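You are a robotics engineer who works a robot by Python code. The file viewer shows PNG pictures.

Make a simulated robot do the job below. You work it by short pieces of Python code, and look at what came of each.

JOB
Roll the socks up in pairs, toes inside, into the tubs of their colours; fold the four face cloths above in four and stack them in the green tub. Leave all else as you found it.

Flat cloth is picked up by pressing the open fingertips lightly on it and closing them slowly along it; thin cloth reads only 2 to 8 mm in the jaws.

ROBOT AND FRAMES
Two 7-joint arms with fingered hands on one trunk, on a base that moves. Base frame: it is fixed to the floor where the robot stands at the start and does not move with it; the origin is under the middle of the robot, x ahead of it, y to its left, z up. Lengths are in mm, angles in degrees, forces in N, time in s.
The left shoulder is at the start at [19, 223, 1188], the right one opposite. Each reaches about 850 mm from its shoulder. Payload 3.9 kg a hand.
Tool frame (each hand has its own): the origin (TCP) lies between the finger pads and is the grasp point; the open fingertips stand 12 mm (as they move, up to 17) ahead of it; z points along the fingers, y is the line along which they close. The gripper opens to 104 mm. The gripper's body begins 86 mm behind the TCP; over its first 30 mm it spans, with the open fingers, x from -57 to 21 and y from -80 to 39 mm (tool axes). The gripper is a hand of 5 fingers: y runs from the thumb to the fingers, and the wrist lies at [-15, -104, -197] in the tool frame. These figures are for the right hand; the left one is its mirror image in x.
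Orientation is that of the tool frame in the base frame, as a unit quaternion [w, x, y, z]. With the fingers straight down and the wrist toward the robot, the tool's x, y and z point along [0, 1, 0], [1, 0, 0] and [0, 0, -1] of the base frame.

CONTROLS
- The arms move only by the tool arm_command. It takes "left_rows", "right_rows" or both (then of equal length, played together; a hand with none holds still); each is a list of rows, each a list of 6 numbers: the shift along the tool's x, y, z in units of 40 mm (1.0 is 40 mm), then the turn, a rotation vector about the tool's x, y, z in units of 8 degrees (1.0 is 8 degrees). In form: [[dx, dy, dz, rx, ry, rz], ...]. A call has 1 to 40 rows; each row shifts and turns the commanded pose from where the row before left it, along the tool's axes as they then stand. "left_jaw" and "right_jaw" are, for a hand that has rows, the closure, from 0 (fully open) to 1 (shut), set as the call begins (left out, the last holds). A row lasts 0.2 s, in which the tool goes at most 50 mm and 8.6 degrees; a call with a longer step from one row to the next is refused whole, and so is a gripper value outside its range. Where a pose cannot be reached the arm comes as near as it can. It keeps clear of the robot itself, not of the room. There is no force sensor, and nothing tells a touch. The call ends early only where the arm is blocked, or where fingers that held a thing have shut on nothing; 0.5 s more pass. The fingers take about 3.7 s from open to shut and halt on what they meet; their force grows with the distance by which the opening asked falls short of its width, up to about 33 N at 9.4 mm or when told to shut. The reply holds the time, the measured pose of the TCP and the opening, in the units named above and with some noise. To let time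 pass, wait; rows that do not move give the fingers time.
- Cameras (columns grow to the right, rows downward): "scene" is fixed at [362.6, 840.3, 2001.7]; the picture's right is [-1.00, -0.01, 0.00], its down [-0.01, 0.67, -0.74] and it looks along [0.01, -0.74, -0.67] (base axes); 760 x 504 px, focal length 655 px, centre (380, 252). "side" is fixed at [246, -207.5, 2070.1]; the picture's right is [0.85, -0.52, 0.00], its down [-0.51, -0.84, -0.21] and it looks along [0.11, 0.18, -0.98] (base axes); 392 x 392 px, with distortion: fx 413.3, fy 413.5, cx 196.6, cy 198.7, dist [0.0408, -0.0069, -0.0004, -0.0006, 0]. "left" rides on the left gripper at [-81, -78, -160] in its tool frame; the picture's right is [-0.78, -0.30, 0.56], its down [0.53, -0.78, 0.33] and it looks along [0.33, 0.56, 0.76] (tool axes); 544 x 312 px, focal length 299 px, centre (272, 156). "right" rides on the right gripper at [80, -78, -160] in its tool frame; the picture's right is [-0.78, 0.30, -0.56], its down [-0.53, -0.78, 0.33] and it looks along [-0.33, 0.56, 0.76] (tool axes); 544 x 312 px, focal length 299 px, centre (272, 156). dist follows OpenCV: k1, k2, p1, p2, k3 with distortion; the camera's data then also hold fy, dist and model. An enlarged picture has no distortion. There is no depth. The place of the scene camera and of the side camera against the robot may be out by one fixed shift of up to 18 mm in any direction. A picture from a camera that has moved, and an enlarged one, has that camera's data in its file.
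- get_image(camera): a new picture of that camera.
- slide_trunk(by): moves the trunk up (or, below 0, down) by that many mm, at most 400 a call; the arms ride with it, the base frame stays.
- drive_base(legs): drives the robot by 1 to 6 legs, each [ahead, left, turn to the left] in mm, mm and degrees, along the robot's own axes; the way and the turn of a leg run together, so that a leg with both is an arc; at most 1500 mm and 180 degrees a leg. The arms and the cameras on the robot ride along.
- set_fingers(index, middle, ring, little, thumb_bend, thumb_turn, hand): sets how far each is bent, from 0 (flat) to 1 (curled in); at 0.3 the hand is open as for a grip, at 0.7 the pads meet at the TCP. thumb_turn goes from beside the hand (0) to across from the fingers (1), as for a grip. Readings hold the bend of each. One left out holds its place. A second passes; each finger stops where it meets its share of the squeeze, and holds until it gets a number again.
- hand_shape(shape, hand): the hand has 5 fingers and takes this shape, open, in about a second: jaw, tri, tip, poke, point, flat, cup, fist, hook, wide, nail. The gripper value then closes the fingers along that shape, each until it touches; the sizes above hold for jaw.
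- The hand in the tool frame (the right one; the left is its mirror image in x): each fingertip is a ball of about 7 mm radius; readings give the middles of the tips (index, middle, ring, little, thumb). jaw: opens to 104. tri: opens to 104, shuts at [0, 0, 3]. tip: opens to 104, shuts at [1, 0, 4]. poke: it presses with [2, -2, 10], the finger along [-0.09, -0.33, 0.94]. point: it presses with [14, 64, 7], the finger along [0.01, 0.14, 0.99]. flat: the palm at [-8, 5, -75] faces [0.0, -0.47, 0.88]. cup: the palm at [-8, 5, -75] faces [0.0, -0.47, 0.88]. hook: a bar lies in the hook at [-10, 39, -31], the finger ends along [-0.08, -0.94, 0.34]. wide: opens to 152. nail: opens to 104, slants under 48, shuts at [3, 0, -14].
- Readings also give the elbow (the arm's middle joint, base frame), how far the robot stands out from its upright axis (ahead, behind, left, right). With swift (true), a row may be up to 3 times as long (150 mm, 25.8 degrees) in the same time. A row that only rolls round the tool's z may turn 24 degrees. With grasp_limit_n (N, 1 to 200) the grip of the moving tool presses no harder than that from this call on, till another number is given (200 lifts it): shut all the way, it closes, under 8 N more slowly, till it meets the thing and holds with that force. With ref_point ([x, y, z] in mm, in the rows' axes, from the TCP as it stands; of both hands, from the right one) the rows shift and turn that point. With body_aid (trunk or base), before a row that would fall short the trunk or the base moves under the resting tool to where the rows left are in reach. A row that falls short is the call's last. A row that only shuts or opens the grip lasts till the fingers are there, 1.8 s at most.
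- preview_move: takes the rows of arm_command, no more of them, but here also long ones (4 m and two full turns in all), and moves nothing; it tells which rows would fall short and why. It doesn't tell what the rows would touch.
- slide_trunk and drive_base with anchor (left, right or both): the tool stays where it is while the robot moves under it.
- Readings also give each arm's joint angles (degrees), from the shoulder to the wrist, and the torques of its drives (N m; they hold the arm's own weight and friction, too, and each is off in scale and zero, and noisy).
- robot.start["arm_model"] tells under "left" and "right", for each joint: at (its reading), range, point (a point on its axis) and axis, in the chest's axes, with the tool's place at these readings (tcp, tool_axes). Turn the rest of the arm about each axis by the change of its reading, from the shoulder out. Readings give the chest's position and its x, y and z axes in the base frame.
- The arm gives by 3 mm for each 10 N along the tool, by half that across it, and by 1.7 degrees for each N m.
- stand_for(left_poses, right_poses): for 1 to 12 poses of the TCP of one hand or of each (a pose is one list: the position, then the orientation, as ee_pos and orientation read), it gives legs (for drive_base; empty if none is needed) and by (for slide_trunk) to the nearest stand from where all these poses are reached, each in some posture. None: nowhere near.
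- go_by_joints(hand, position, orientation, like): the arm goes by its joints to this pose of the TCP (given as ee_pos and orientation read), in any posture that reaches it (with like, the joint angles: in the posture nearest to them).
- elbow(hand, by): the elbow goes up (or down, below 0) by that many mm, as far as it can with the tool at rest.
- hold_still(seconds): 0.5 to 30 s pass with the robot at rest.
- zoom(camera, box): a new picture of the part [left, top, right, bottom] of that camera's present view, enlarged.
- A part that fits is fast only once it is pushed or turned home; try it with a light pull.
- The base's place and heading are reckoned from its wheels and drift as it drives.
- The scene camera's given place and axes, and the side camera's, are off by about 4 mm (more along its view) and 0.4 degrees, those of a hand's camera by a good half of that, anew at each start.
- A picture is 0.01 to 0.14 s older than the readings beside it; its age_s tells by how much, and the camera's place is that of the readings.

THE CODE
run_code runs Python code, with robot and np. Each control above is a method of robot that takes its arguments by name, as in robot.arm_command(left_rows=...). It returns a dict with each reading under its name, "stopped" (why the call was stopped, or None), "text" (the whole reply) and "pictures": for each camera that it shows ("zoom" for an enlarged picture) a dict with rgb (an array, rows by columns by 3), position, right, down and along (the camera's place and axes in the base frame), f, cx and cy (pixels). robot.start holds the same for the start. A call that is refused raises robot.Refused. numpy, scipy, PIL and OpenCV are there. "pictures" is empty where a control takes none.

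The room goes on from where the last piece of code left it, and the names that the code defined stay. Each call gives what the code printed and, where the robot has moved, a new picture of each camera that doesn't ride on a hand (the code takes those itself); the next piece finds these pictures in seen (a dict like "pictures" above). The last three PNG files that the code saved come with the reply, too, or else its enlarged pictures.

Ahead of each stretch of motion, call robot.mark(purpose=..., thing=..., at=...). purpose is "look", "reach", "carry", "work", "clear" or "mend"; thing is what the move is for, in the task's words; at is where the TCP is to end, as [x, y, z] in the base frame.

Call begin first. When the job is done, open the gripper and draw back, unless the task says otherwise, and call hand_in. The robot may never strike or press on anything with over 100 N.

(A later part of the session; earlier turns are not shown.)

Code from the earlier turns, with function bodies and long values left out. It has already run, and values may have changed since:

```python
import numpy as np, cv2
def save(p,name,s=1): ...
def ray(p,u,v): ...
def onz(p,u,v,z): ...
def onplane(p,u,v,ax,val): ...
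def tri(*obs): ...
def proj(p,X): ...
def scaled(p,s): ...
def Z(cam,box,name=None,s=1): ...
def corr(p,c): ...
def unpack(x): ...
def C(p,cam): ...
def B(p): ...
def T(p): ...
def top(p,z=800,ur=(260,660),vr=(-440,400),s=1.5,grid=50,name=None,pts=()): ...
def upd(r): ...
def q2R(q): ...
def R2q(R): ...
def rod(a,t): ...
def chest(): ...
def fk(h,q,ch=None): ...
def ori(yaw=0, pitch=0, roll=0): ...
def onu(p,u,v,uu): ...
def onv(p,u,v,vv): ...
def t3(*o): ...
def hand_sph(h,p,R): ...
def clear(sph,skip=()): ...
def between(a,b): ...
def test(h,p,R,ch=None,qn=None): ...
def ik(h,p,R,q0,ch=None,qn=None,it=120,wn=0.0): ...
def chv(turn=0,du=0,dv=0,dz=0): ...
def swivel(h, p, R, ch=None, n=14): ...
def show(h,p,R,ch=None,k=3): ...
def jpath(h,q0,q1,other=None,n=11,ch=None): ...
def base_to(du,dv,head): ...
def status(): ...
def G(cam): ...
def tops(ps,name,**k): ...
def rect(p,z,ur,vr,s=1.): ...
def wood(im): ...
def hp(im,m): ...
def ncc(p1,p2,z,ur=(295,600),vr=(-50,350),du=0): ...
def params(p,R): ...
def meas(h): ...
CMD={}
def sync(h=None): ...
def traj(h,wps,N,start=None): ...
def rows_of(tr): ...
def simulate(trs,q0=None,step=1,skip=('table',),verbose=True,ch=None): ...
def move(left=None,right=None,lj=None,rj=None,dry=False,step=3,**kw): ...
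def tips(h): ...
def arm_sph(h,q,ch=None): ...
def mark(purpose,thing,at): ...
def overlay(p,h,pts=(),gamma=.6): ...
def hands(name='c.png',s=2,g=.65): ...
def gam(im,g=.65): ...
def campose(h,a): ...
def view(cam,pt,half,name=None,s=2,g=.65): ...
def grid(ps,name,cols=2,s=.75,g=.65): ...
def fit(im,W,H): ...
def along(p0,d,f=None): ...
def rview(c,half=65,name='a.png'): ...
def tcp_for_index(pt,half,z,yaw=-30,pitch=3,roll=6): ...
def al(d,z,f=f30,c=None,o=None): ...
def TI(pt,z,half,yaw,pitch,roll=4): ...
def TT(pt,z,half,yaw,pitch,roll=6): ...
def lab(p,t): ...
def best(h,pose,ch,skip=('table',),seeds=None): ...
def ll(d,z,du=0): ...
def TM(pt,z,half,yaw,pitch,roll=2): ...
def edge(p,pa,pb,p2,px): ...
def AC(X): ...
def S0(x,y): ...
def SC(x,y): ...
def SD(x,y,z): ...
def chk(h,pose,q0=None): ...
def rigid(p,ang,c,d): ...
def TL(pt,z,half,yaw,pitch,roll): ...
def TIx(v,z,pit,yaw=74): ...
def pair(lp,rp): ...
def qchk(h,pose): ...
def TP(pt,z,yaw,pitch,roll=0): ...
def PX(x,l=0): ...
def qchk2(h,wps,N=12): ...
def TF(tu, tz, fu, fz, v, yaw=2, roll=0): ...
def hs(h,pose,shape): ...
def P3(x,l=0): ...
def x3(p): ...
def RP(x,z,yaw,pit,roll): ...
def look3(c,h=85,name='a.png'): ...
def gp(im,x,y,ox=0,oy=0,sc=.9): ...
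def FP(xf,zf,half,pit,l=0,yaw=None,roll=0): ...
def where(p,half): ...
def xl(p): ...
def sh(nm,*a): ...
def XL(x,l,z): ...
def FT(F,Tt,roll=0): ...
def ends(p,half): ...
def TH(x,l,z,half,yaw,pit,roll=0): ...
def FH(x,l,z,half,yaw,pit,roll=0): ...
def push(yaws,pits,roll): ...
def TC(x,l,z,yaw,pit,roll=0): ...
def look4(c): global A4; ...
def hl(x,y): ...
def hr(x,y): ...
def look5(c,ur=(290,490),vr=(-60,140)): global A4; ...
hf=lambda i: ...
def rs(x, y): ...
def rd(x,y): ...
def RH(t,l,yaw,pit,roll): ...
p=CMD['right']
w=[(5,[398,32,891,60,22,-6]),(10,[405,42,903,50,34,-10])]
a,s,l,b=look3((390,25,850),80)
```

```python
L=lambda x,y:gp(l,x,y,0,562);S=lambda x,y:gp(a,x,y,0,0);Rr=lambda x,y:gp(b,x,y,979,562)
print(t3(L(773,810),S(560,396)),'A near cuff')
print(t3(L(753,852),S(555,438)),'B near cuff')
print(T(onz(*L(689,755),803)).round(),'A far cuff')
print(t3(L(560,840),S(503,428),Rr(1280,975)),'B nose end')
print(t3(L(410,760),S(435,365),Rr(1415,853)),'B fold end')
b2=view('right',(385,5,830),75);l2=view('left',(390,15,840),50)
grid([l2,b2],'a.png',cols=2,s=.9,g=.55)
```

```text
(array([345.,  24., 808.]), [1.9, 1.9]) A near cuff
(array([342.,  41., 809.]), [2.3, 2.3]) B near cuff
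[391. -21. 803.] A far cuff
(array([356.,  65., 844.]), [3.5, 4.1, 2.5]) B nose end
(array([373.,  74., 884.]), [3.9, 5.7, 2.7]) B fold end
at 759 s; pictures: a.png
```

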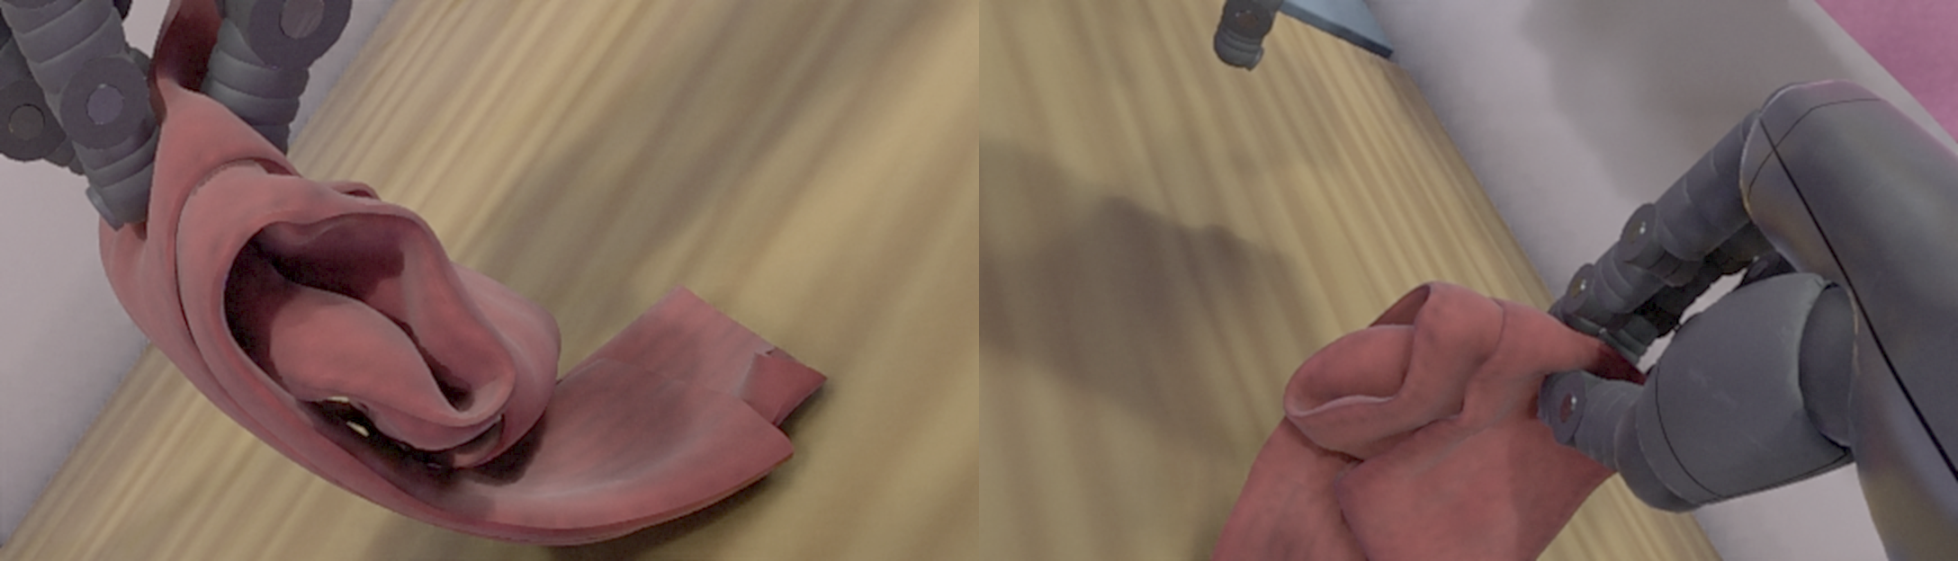

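```python
c0=np.array([404.,42.]);a_=np.radians(46);d=np.array([np.cos(a_),np.sin(a_)]);n=np.array([-np.sin(a_),np.cos(a_)])
w=[(3,TC(-18,1,890,46,37,-13)),(6,TC(-40,3,877,40,39,-12)),(9,TC(-60,6,861,34,41,-9))]
w2=w+[(12,TC(-74,9,843,29,42,-5)),(15,TC(-78,10,831,27,42,-2))]
tr=move(right=w2,dry=True,step=3)
```

```text
max step 9.5 3.0
 0 r [ 37  57 -64 124   5 -24  45] e0 [(60, 'lowcloth', 'lit'), (95, 'shelf', 'kn')] | (83, 'fm', 'fm')
 3 r [ 21  55 -53 127 -12 -27  51] e0 [(83, 'lowcloth', 'lit'), (112, 'shelf', 'kn')] | (90, 'fm', 'fm')
 6 r [  8  53 -45 128 -24 -28  57] e0 [(108, 'lowcloth', 'lit'), (129, 'rtable', 'elb')] | (105, 'fm', 'fm')
 9 r [ -4  50 -38 128 -34 -26  63] e0 [(124, 'rtable', 'elb'), (136, 'lowcloth', 'lit')] | (122, 'fm', 'fm')
12 r [-12  46 -32 126 -42 -22  69] e0 [(133, 'rtable', 'elb'), (161, 'lowcloth', 'lit')] | (136, 'fm', 'fm')
15 r [-15  44 -29 124 -44 -18  71] e0 [(138, 'rtable', 'elb'), (172, 'lowcloth', 'lit')] | (143, 'fm', 'fm')
every row is in reach
right fingertips at the last pose, as now bent (base frame): [[330.0, -91.0, 829.0], [334.0, -108.0, 830.0], [332.0, -125.0, 831.0], [328.0, -139.0, 842.0], [318.0, -100.0, 818.0]]
at 759 s; pictures: scene, side
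```

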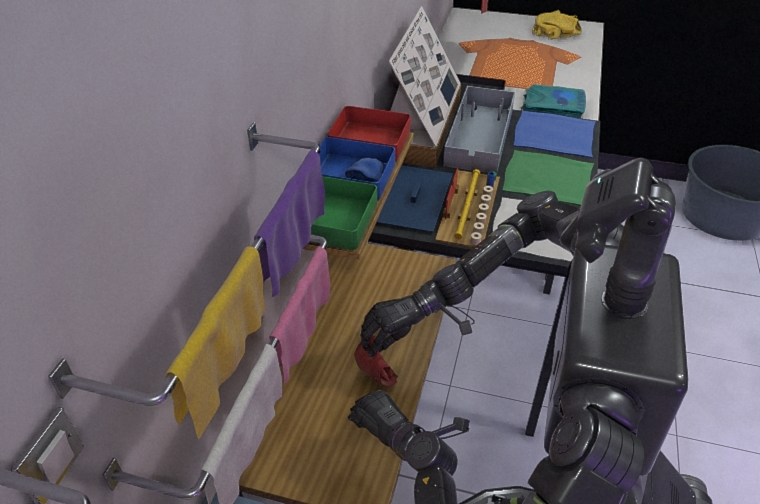

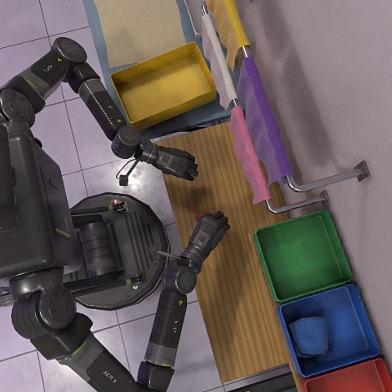

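```python
mark('work','red socks',w[1][1])
r=move(right=w[:2])
a,s,l,b=look3((375,20,835),70)
```

```text
right at [371.9  15.3 877.   40.2  39.2 -12.2] off [-2.2 -0.   0.   0.2  0.2 -0.2] gap 0.0 elb [  23. -343.  985.]
at 761 s; pictures: scene, side, a.png
```

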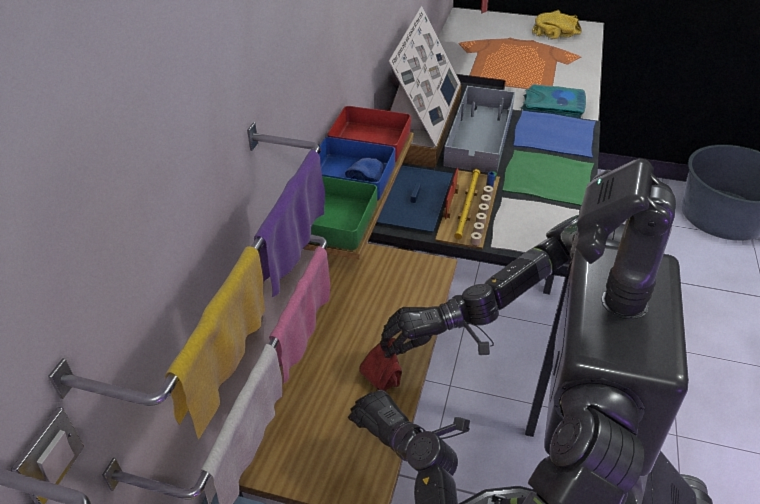

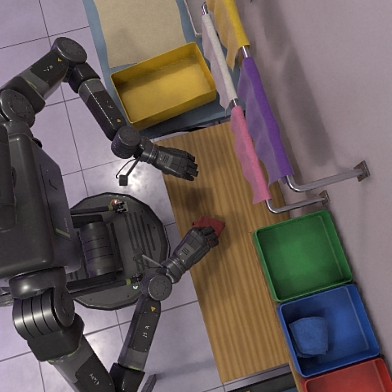

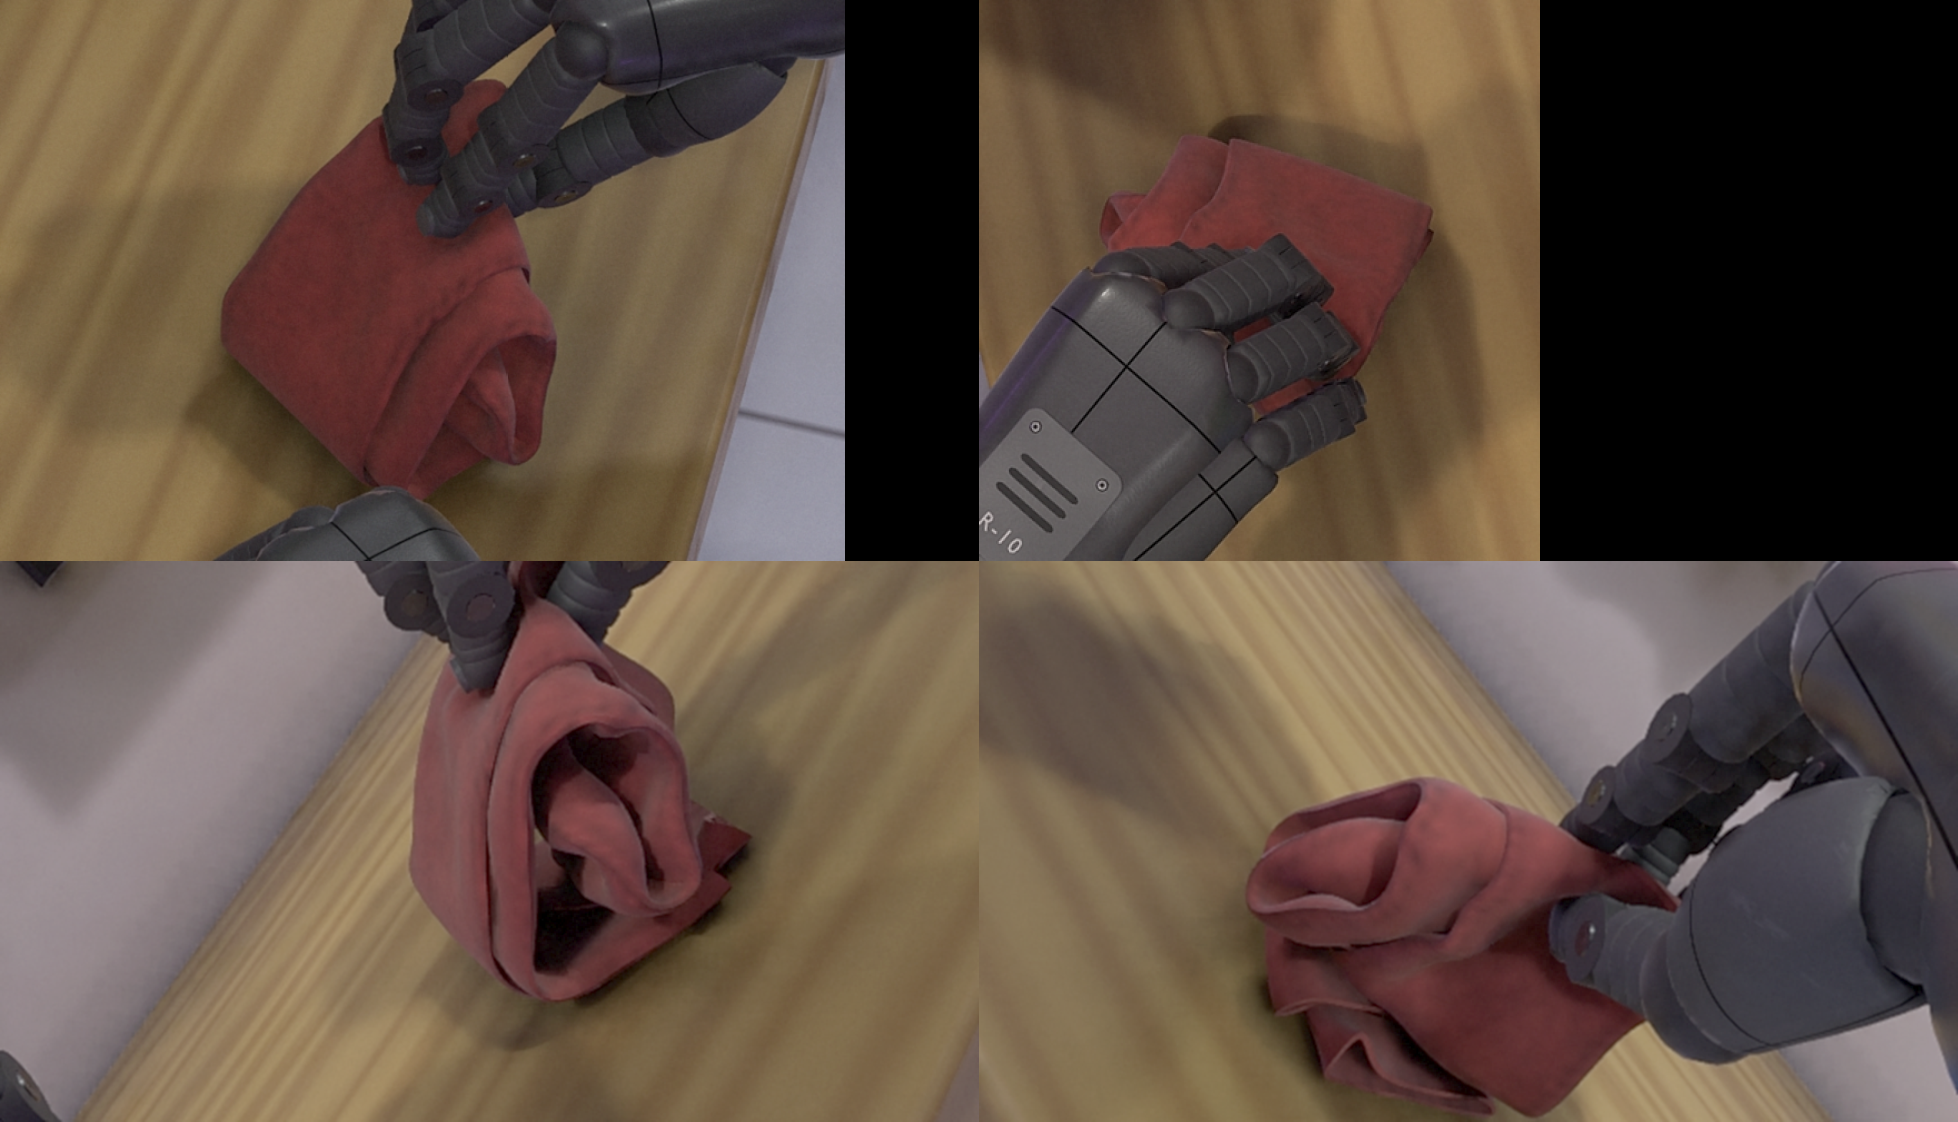

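```python
L=lambda x,y:gp(l,x,y,0,562);S=lambda x,y:gp(a,x,y,0,0);Rr=lambda x,y:gp(b,x,y,979,562);D=lambda x,y:gp(s,x,y,979,0)
sh('A near cuff',L(750,835),Rr(1325,1072))
sh('B near cuff',L(730,888),Rr(1278,1015))
sh('B nose end',L(672,905),S(520,460),Rr(1250,900))
sh('B fold end',L(540,995),S(410,500),D(1187,135))
sh('A fold near',L(497,972),S(365,470),D(1232,140))
sh('A fold far',L(412,880),S(222,310),D(1432,207))
print('A nose far',xl(T(onz(*Rr(1535,1113),810))),'A far cuff',xl(T(onz(*Rr(1492,1110),803))))
print(xl(tips('right')[4]),xl(tips('right')[0]))
b2=view('right',(370,5,815),60);l2=view('left',(372,30,822),42)
grid([l2,b2],'a.png',cols=2,s=.9,g=.5)
```

```text
A near cuff [348.  16. 803.] [-58.  22. 803.] [1.2, 1.2]
B near cuff [347.  32. 802.] [-47.  34. 802.] [1.1, 1.1]
B nose end [339.  56. 818.] [-35.  56. 818.] [3.5, 3.8, 1.7]
B fold end [366.  76. 815.] [ -2.  51. 815.] [2.7, 3.7, 1.5]
A fold near [380.  70. 818.] [  3.  37. 818.] [3.3, 4.2, 1.7]
A fold far [433.  33. 825.] [ 14. -27. 825.] [2.9, 3.8, 1.6]
A nose far [-56. -39. 810.] A far cuff [-53. -31. 803.]
[-52.   4. 865.] [-36.   9. 874.]
at 761 s; pictures: a.png
```

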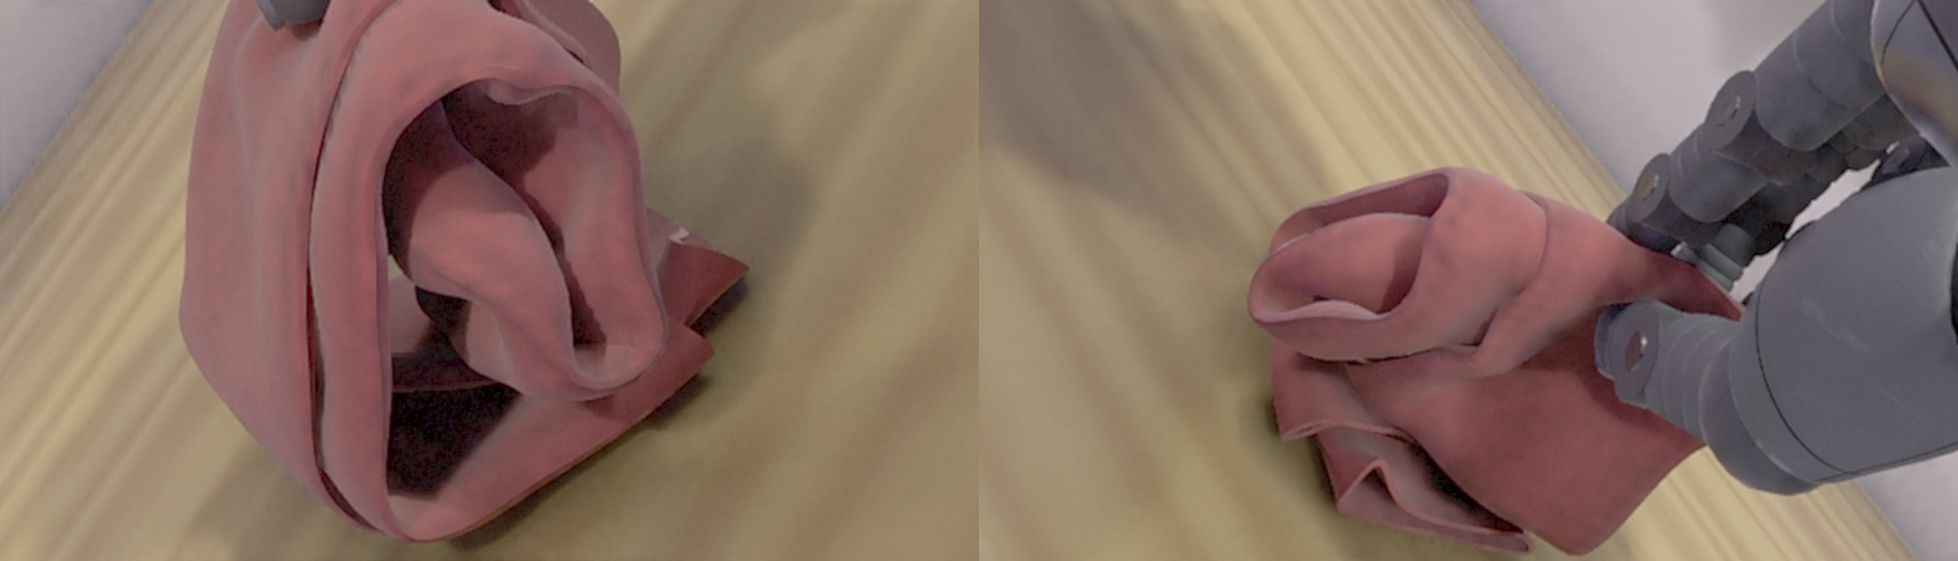

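```python
w=[(2,TC(-35,3,886,40,41,-13)),(6,TC(-8,1,886,40,44,-14)),(9,TC(-7,1,869,39,45,-14))]
tr=move(right=w,dry=True,step=3)
mark('work','red socks',w[-1][1])
r=move(right=w)
a,s,l,b=look3((388,35,830),65)
```

```text
max step 8.9 1.4
 0 r [  9  54 -47 128 -24 -29  58] e0 [(108, 'lowcloth', 'lit'), (129, 'rtable', 'elb')] | (105, 'fm', 'fm')
 3 r [  8  51 -45 128 -28 -29  59] e0 [(99, 'lowcloth', 'lit'), (121, 'shelf', 'lit')] | (99, 'fm', 'fm')
 6 r [  9  46 -45 125 -30 -28  58] e0 [(87, 'lowcloth', 'lit'), (122, 'shelf', 'lit')] | (88, 'fm', 'fm')
 9 r [  5  43 -43 122 -36 -25  60] e0 [(99, 'lowcloth', 'lit'), (125, 'rtable', 'elb')] | (86, 'fm', 'fm')
every row is in reach
right fingertips at the last pose, as now bent (base frame): [[395.0, -62.0, 867.0], [400.0, -79.0, 870.0], [399.0, -95.0, 874.0], [395.0, -109.0, 886.0], [385.0, -74.0, 856.0]]
right at [396.7  37.7 869.1  39.4  45.1 -14.5] off [-1.7  0.1  0.1  0.4  0.1 -0.5] gap 0.0 elb [  13. -299.  938.]
at 763 s; pictures: scene, side, a.png
```

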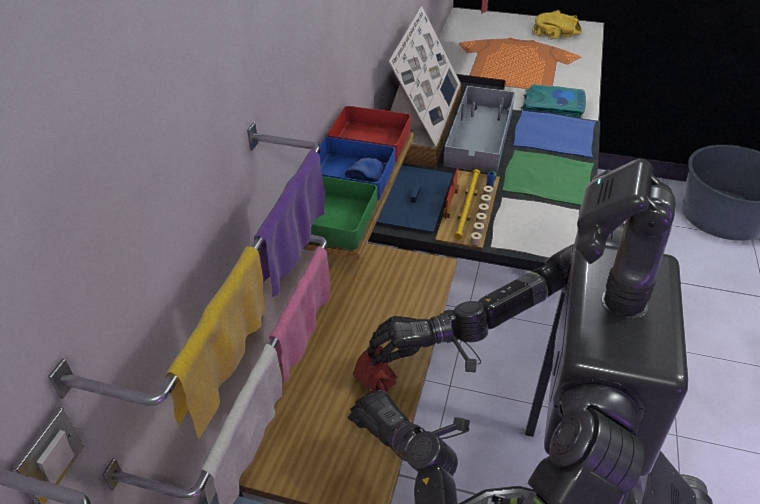

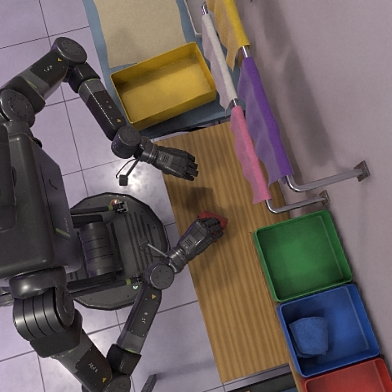

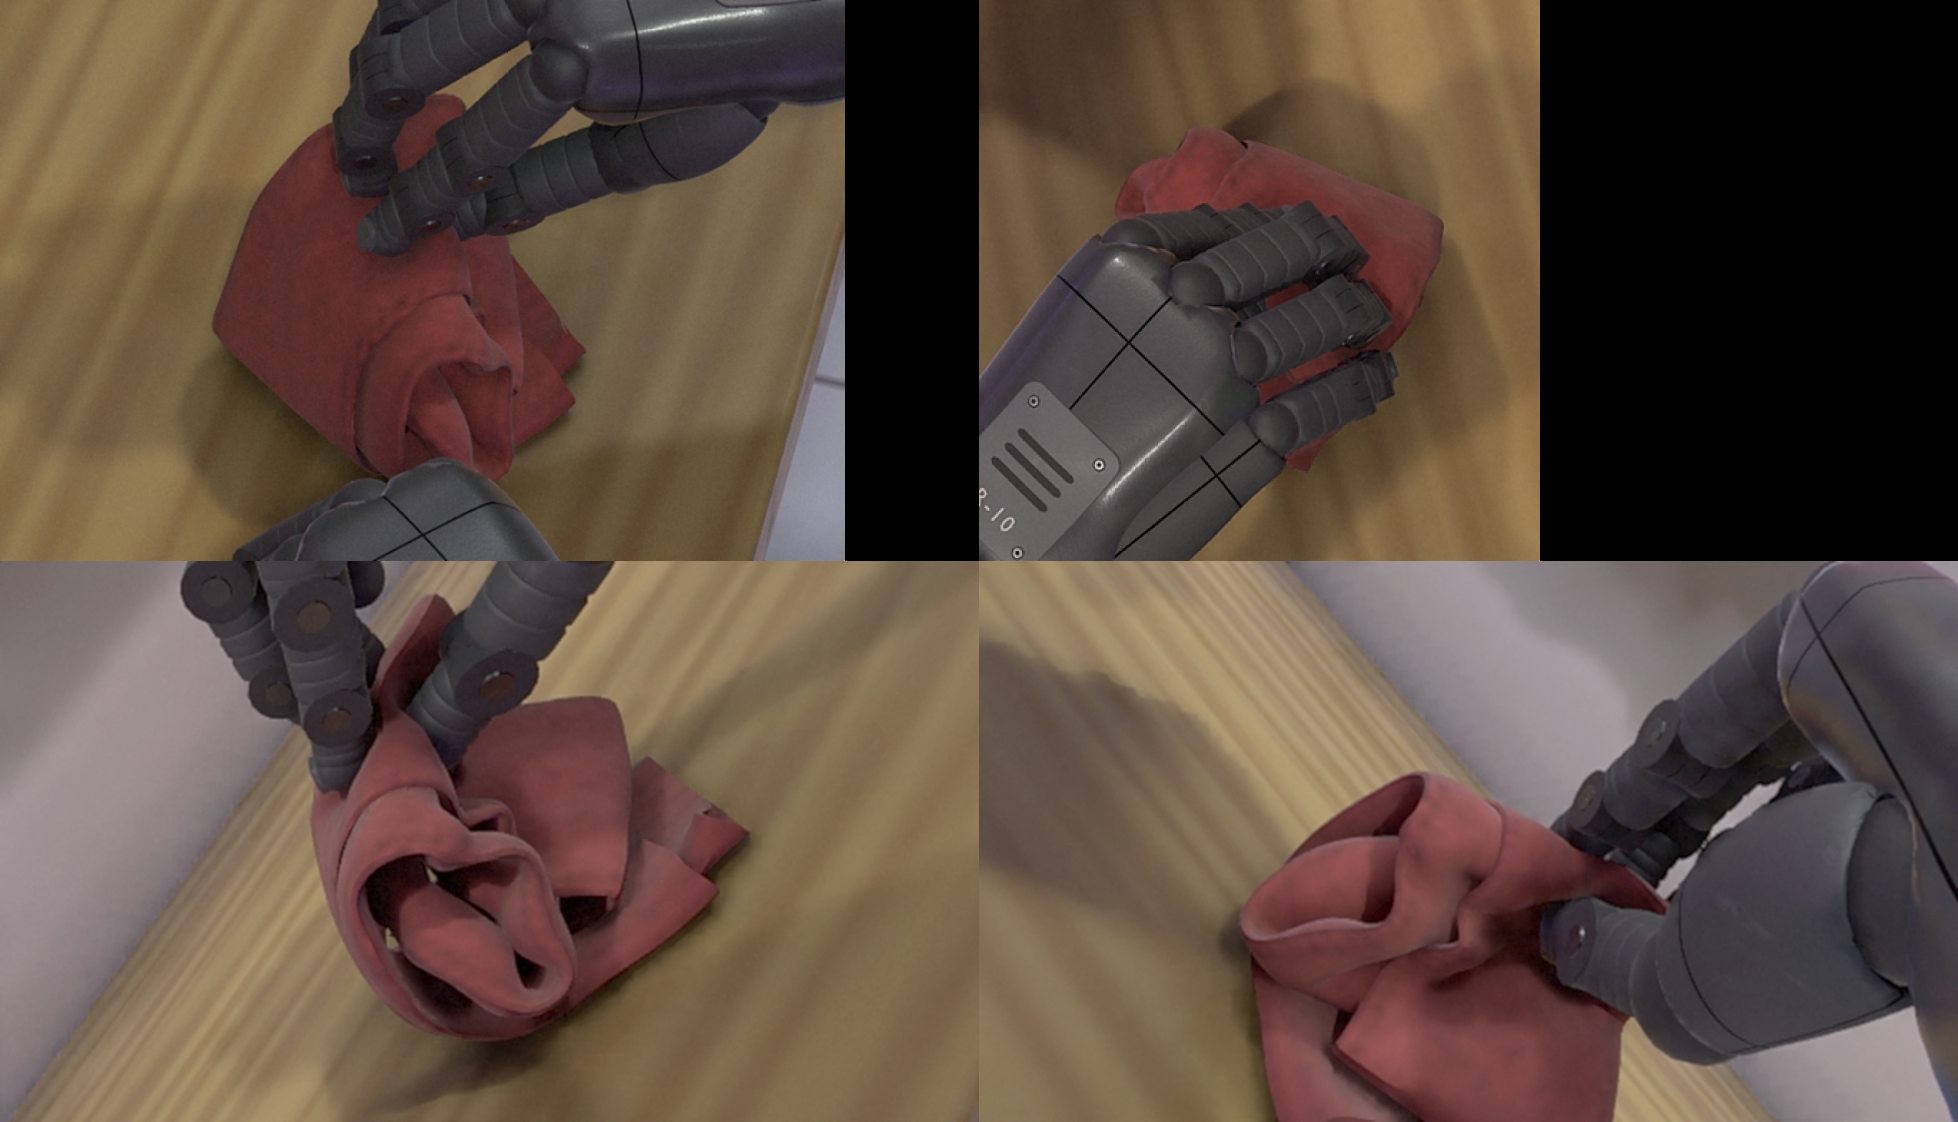

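```python
L=lambda x,y:gp(l,x,y,0,562);S=lambda x,y:gp(a,x,y,0,0);Rr=lambda x,y:gp(b,x,y,979,562);D=lambda x,y:gp(s,x,y,979,0)
sh('A near cuff',L(750,833),S(585,350))
sh('B near cuff',L(717,890),S(575,402))
sh('A nose near',L(612,905),S(517,388),Rr(1335,1050))
sh('B nose end',L(545,1010),S(495,478),Rr(1243,920))
sh('A fold far',S(213,325),D(1443,225))
b2=view('right',(385,10,820),70);l2=view('left',(385,15,825),45)
grid([l2,b2],'a.png',cols=2,s=.9,g=.5)
```

```text
A near cuff [345.  25. 807.] [-53.  31. 807.] [1.9, 1.9]
B near cuff [343.  44. 809.] [-41.  45. 809.] [2.3, 2.3]
A nose near [361.  44. 811.] [-28.  32. 811.] [2.4, 2.7, 1.6]
B nose end [359.  76. 814.] [ -7.  56. 814.] [2.4, 2.7, 1.5]
A fold far [447.  42. 802.] [ 30. -31. 802.] [0.5, 0.5]
at 763 s; pictures: a.png
```

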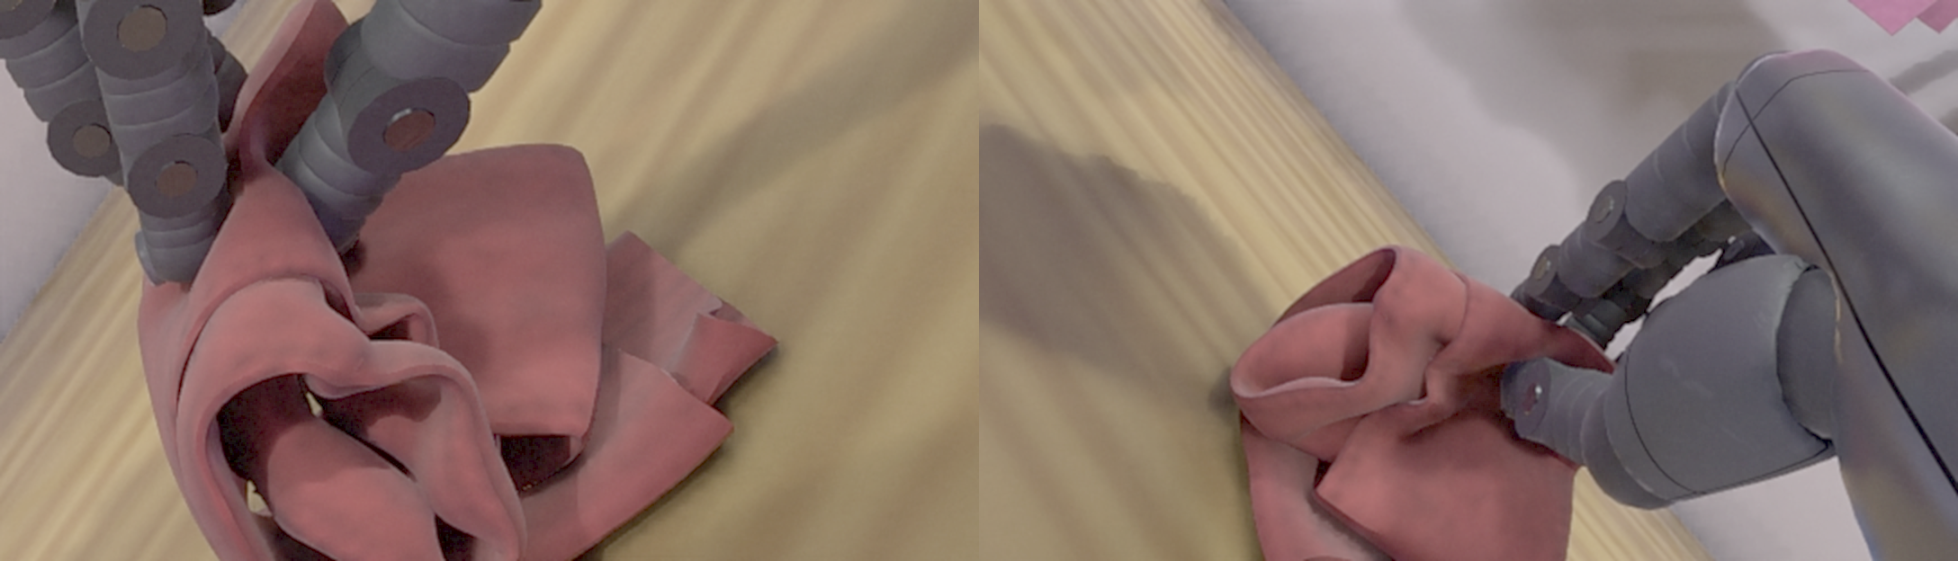

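```python
w=[(4,TC(-5,1,898,39,51,-20)),(6,TC(-2,1,900,39,53,-21)),(9,TC(-4,1,883,38,53,-21))]
tr=move(right=w,dry=True,step=3)
```

```text
max step 9.9 2.8
 0 r [  5  43 -42 122 -36 -25  59] e0 [(99, 'lowcloth', 'lit'), (126, 'rtable', 'elb')] | (86, 'fm', 'fm')
 3 r [  1  38 -39 124 -44 -26  60] e0 [(90, 'lowcloth', 'lit'), (117, 'shelf', 'lit')] | (88, 'fm', 'fm')
 6 r [ -3  33 -35 123 -52 -23  62] e0 [(89, 'lowcloth', 'lit'), (113, 'shelf', 'lit')] | (88, 'fm', 'fm')
 9 r [ -6  30 -33 120 -58 -20  64] e0 [(99, 'lowcloth', 'lit'), (127, 'shelf', 'lit')] | (86, 'fm', 'fm')
every row is in reach
right fingertips at the last pose, as now bent (base frame): [[399.0, -61.0, 881.0], [401.0, -78.0, 886.0], [398.0, -94.0, 889.0], [391.0, -107.0, 900.0], [389.0, -72.0, 869.0]]
at 763 s; pictures: scene, side
```

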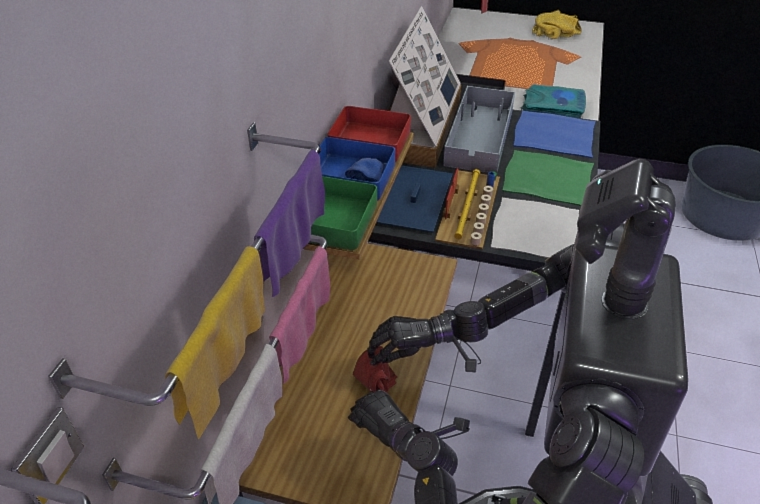

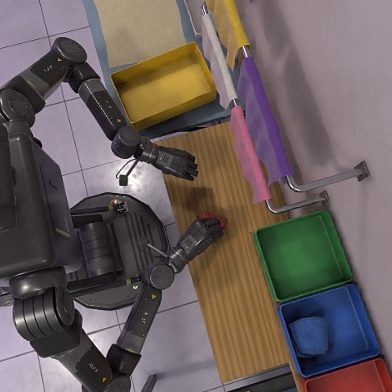

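```python
mark('work','red socks',w[1][1])
r=move(right=w[:2])
a,s,l,b=look3((388,35,845),70)
```

```text
right at [400.   41.  899.3  39.2  52.8 -21.3] off [-1.9 -0.3 -0.7  0.2 -0.2 -0.3] gap 0.0 elb [ -19. -260.  909.]
at 765 s; pictures: scene, side, a.png
```

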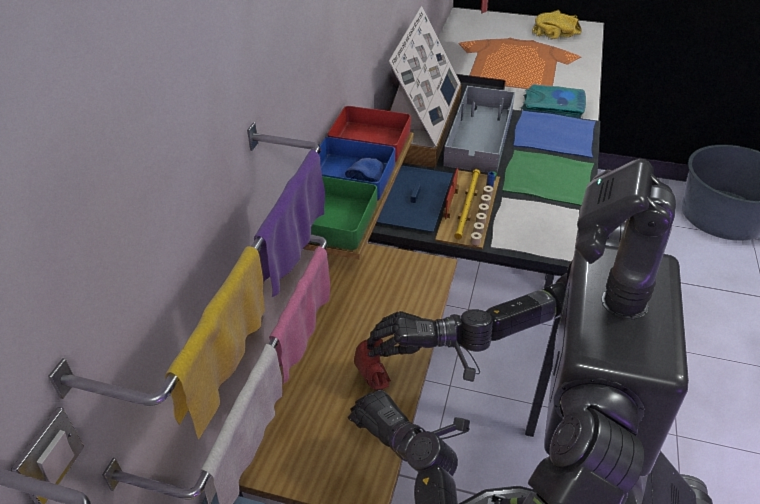

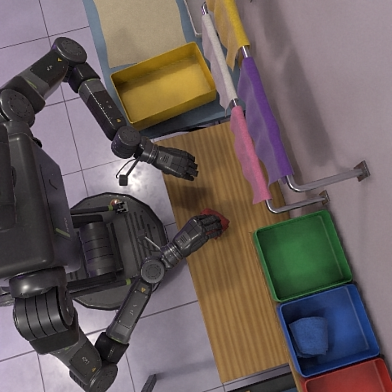

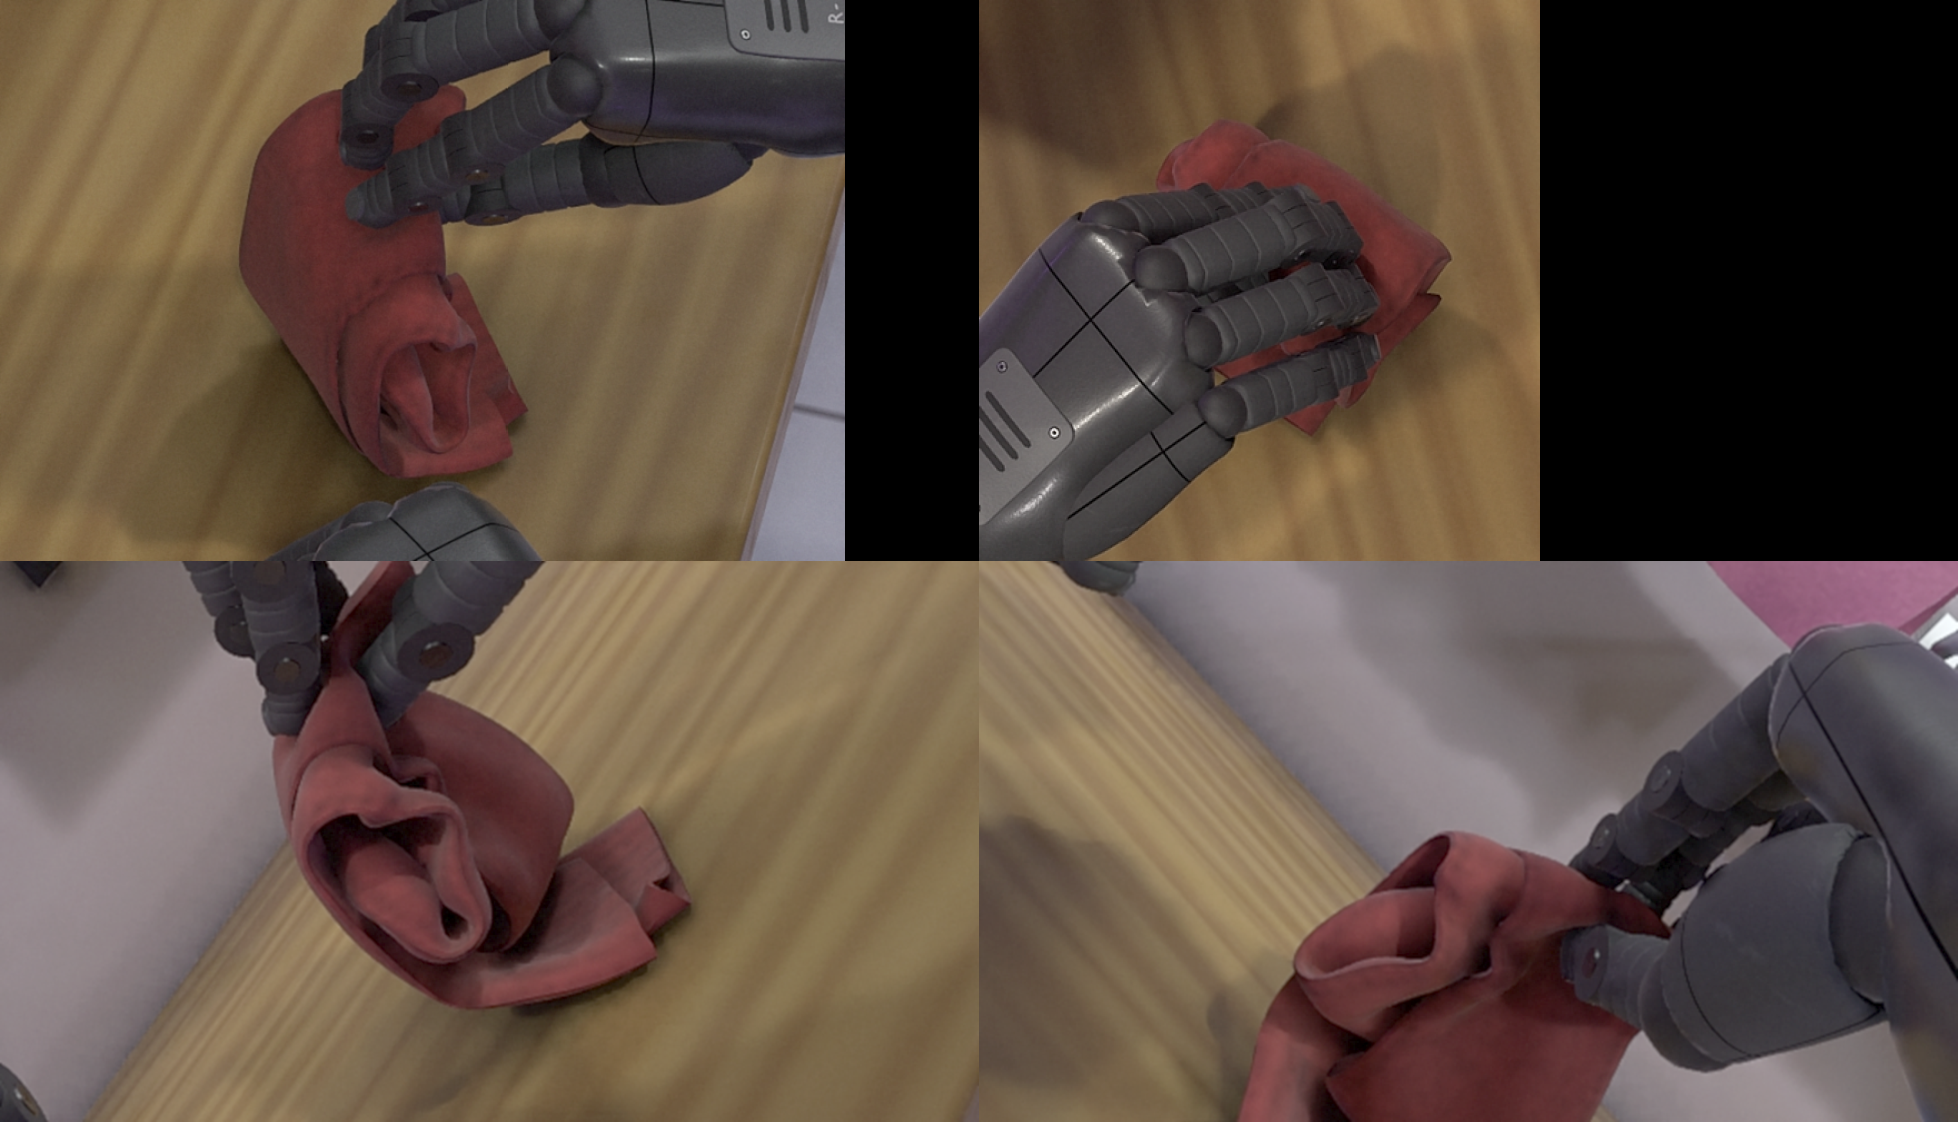

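```python
L=lambda x,y:gp(l,x,y,0,562);S=lambda x,y:gp(a,x,y,0,0);Rr=lambda x,y:gp(b,x,y,979,562);D=lambda x,y:gp(s,x,y,979,0)
sh('A near cuff',L(690,905),S(527,410))
sh('B near cuff',L(655,958),S(512,455))
sh('A far cuff',L(640,808),D(1312,435))
sh('A nose near',L(505,945),Rr(1330,1078))
sh('A nose far',L(572,800),D(1345,405))
sh('B nose end',L(458,958),S(445,450),Rr(1298,965))
sh('B base bend',L(460,1003),S(390,474))
print(xl(tips('right')[4]),xl(tips('right')[0]))
```

```text
A near cuff [357.  39. 806.] [-35.  32. 806.] [2.1, 2.1]
B near cuff [357.  55. 807.] [-23.  43. 807.] [2.1, 2.1]
A far cuff [392.  -9. 806.] [-45. -27. 806.] [0.7, 0.7]
A nose near [390.  55. 819.] [ -0.  19. 819.] [1.5, 1.5]
A nose far [404.  -4. 818.] [-33. -32. 818.] [0.6, 0.6]
B nose end [371.  81. 839.] [  5.  51. 839.] [2.7, 2.9, 1.7]
B base bend [385.  82. 825.] [ 16.  41. 825.] [3.1, 3.1]
[-11.   1. 886.] [  3.   6. 897.]
at 765 s; pictures: none, as the robot has not moved
```

```python
w=[(3,TC(-2,1,885,50,50,-20)),(6,TC(-30,5,880,44,47,-17)),(9,TC(-55,12,866,35,44,-12))]
w2=w+[(12,TC(-70,17,847,27,42,-6)),(15,TC(-75,19,832,23,41,-2))]
tr=move(right=w2,dry=True,step=3)
```

```text
max step 11.7 5.7
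 0 r [ -2  34 -35 123 -53 -24  63] e0 [(89, 'lowcloth', 'lit'), (113, 'shelf', 'lit')] | (88, 'fm', 'fm')
 3 r [  3  42 -37 119 -46 -12  66] e0 [(89, 'lowcloth', 'lit'), (124, 'shelf', 'lit')] | (85, 'fm', 'fm')
 6 r [  0  46 -38 124 -44 -19  66] e0 [(109, 'lowcloth', 'lit'), (122, 'rtable', 'elb')] | (100, 'fm', 'fm')
 9 r [ -6  47 -38 128 -43 -27  66] e0 [(125, 'rtable', 'elb'), (135, 'lowcloth', 'lit')] | (115, 'fm', 'fm')
12 r [-10  45 -36 128 -44 -29  69] e0 [(131, 'rtable', 'elb'), (159, 'lowcloth', 'lit')] | (128, 'fm', 'fm')
15 r [-13  44 -35 126 -45 -27  72] e0 [(135, 'rtable', 'elb'), (174, 'lowcloth', 'lit')] | (136, 'fm', 'fm')
every row is in reach
right fingertips at the last pose, as now bent (base frame): [[329.0, -82.0, 830.0], [331.0, -100.0, 831.0], [328.0, -116.0, 833.0], [323.0, -130.0, 843.0], [316.0, -90.0, 820.0]]
at 768 s; pictures: scene, side
```

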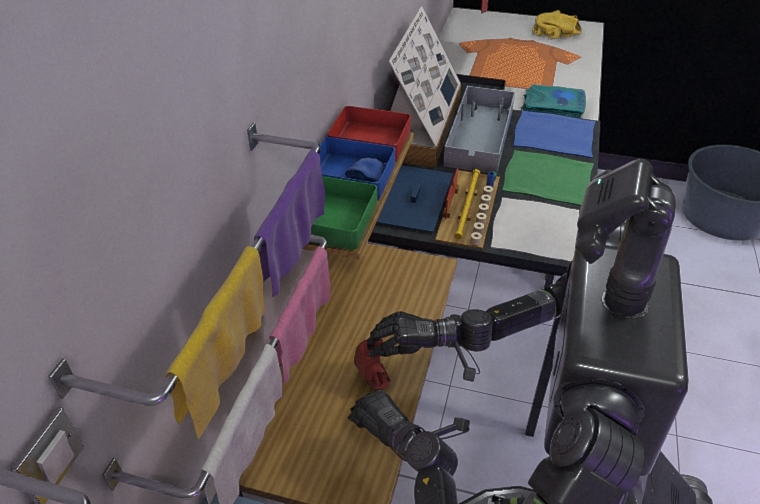

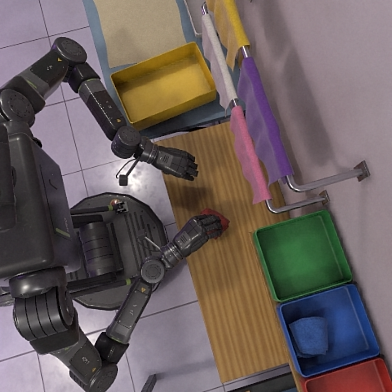

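```python
w=[(3,TC(-2,1,881,50,50,-20)),(6,TC(-28,5,876,45,47,-17)),(9,TC(-52,11,863,37,44,-12))]
mark('work','red socks',w[-1][1])
r=move(right=w)
a,s,l,b=look3((378,25,830),65)
```

```text
right at [357.5  11.9 863.3  37.   44.1 -12.1] off [-2.4 -0.4  0.3  0.   0.1 -0.1] gap 0.0 elb [ -26. -320.  957.]
at 771 s; pictures: scene, side, a.png
```

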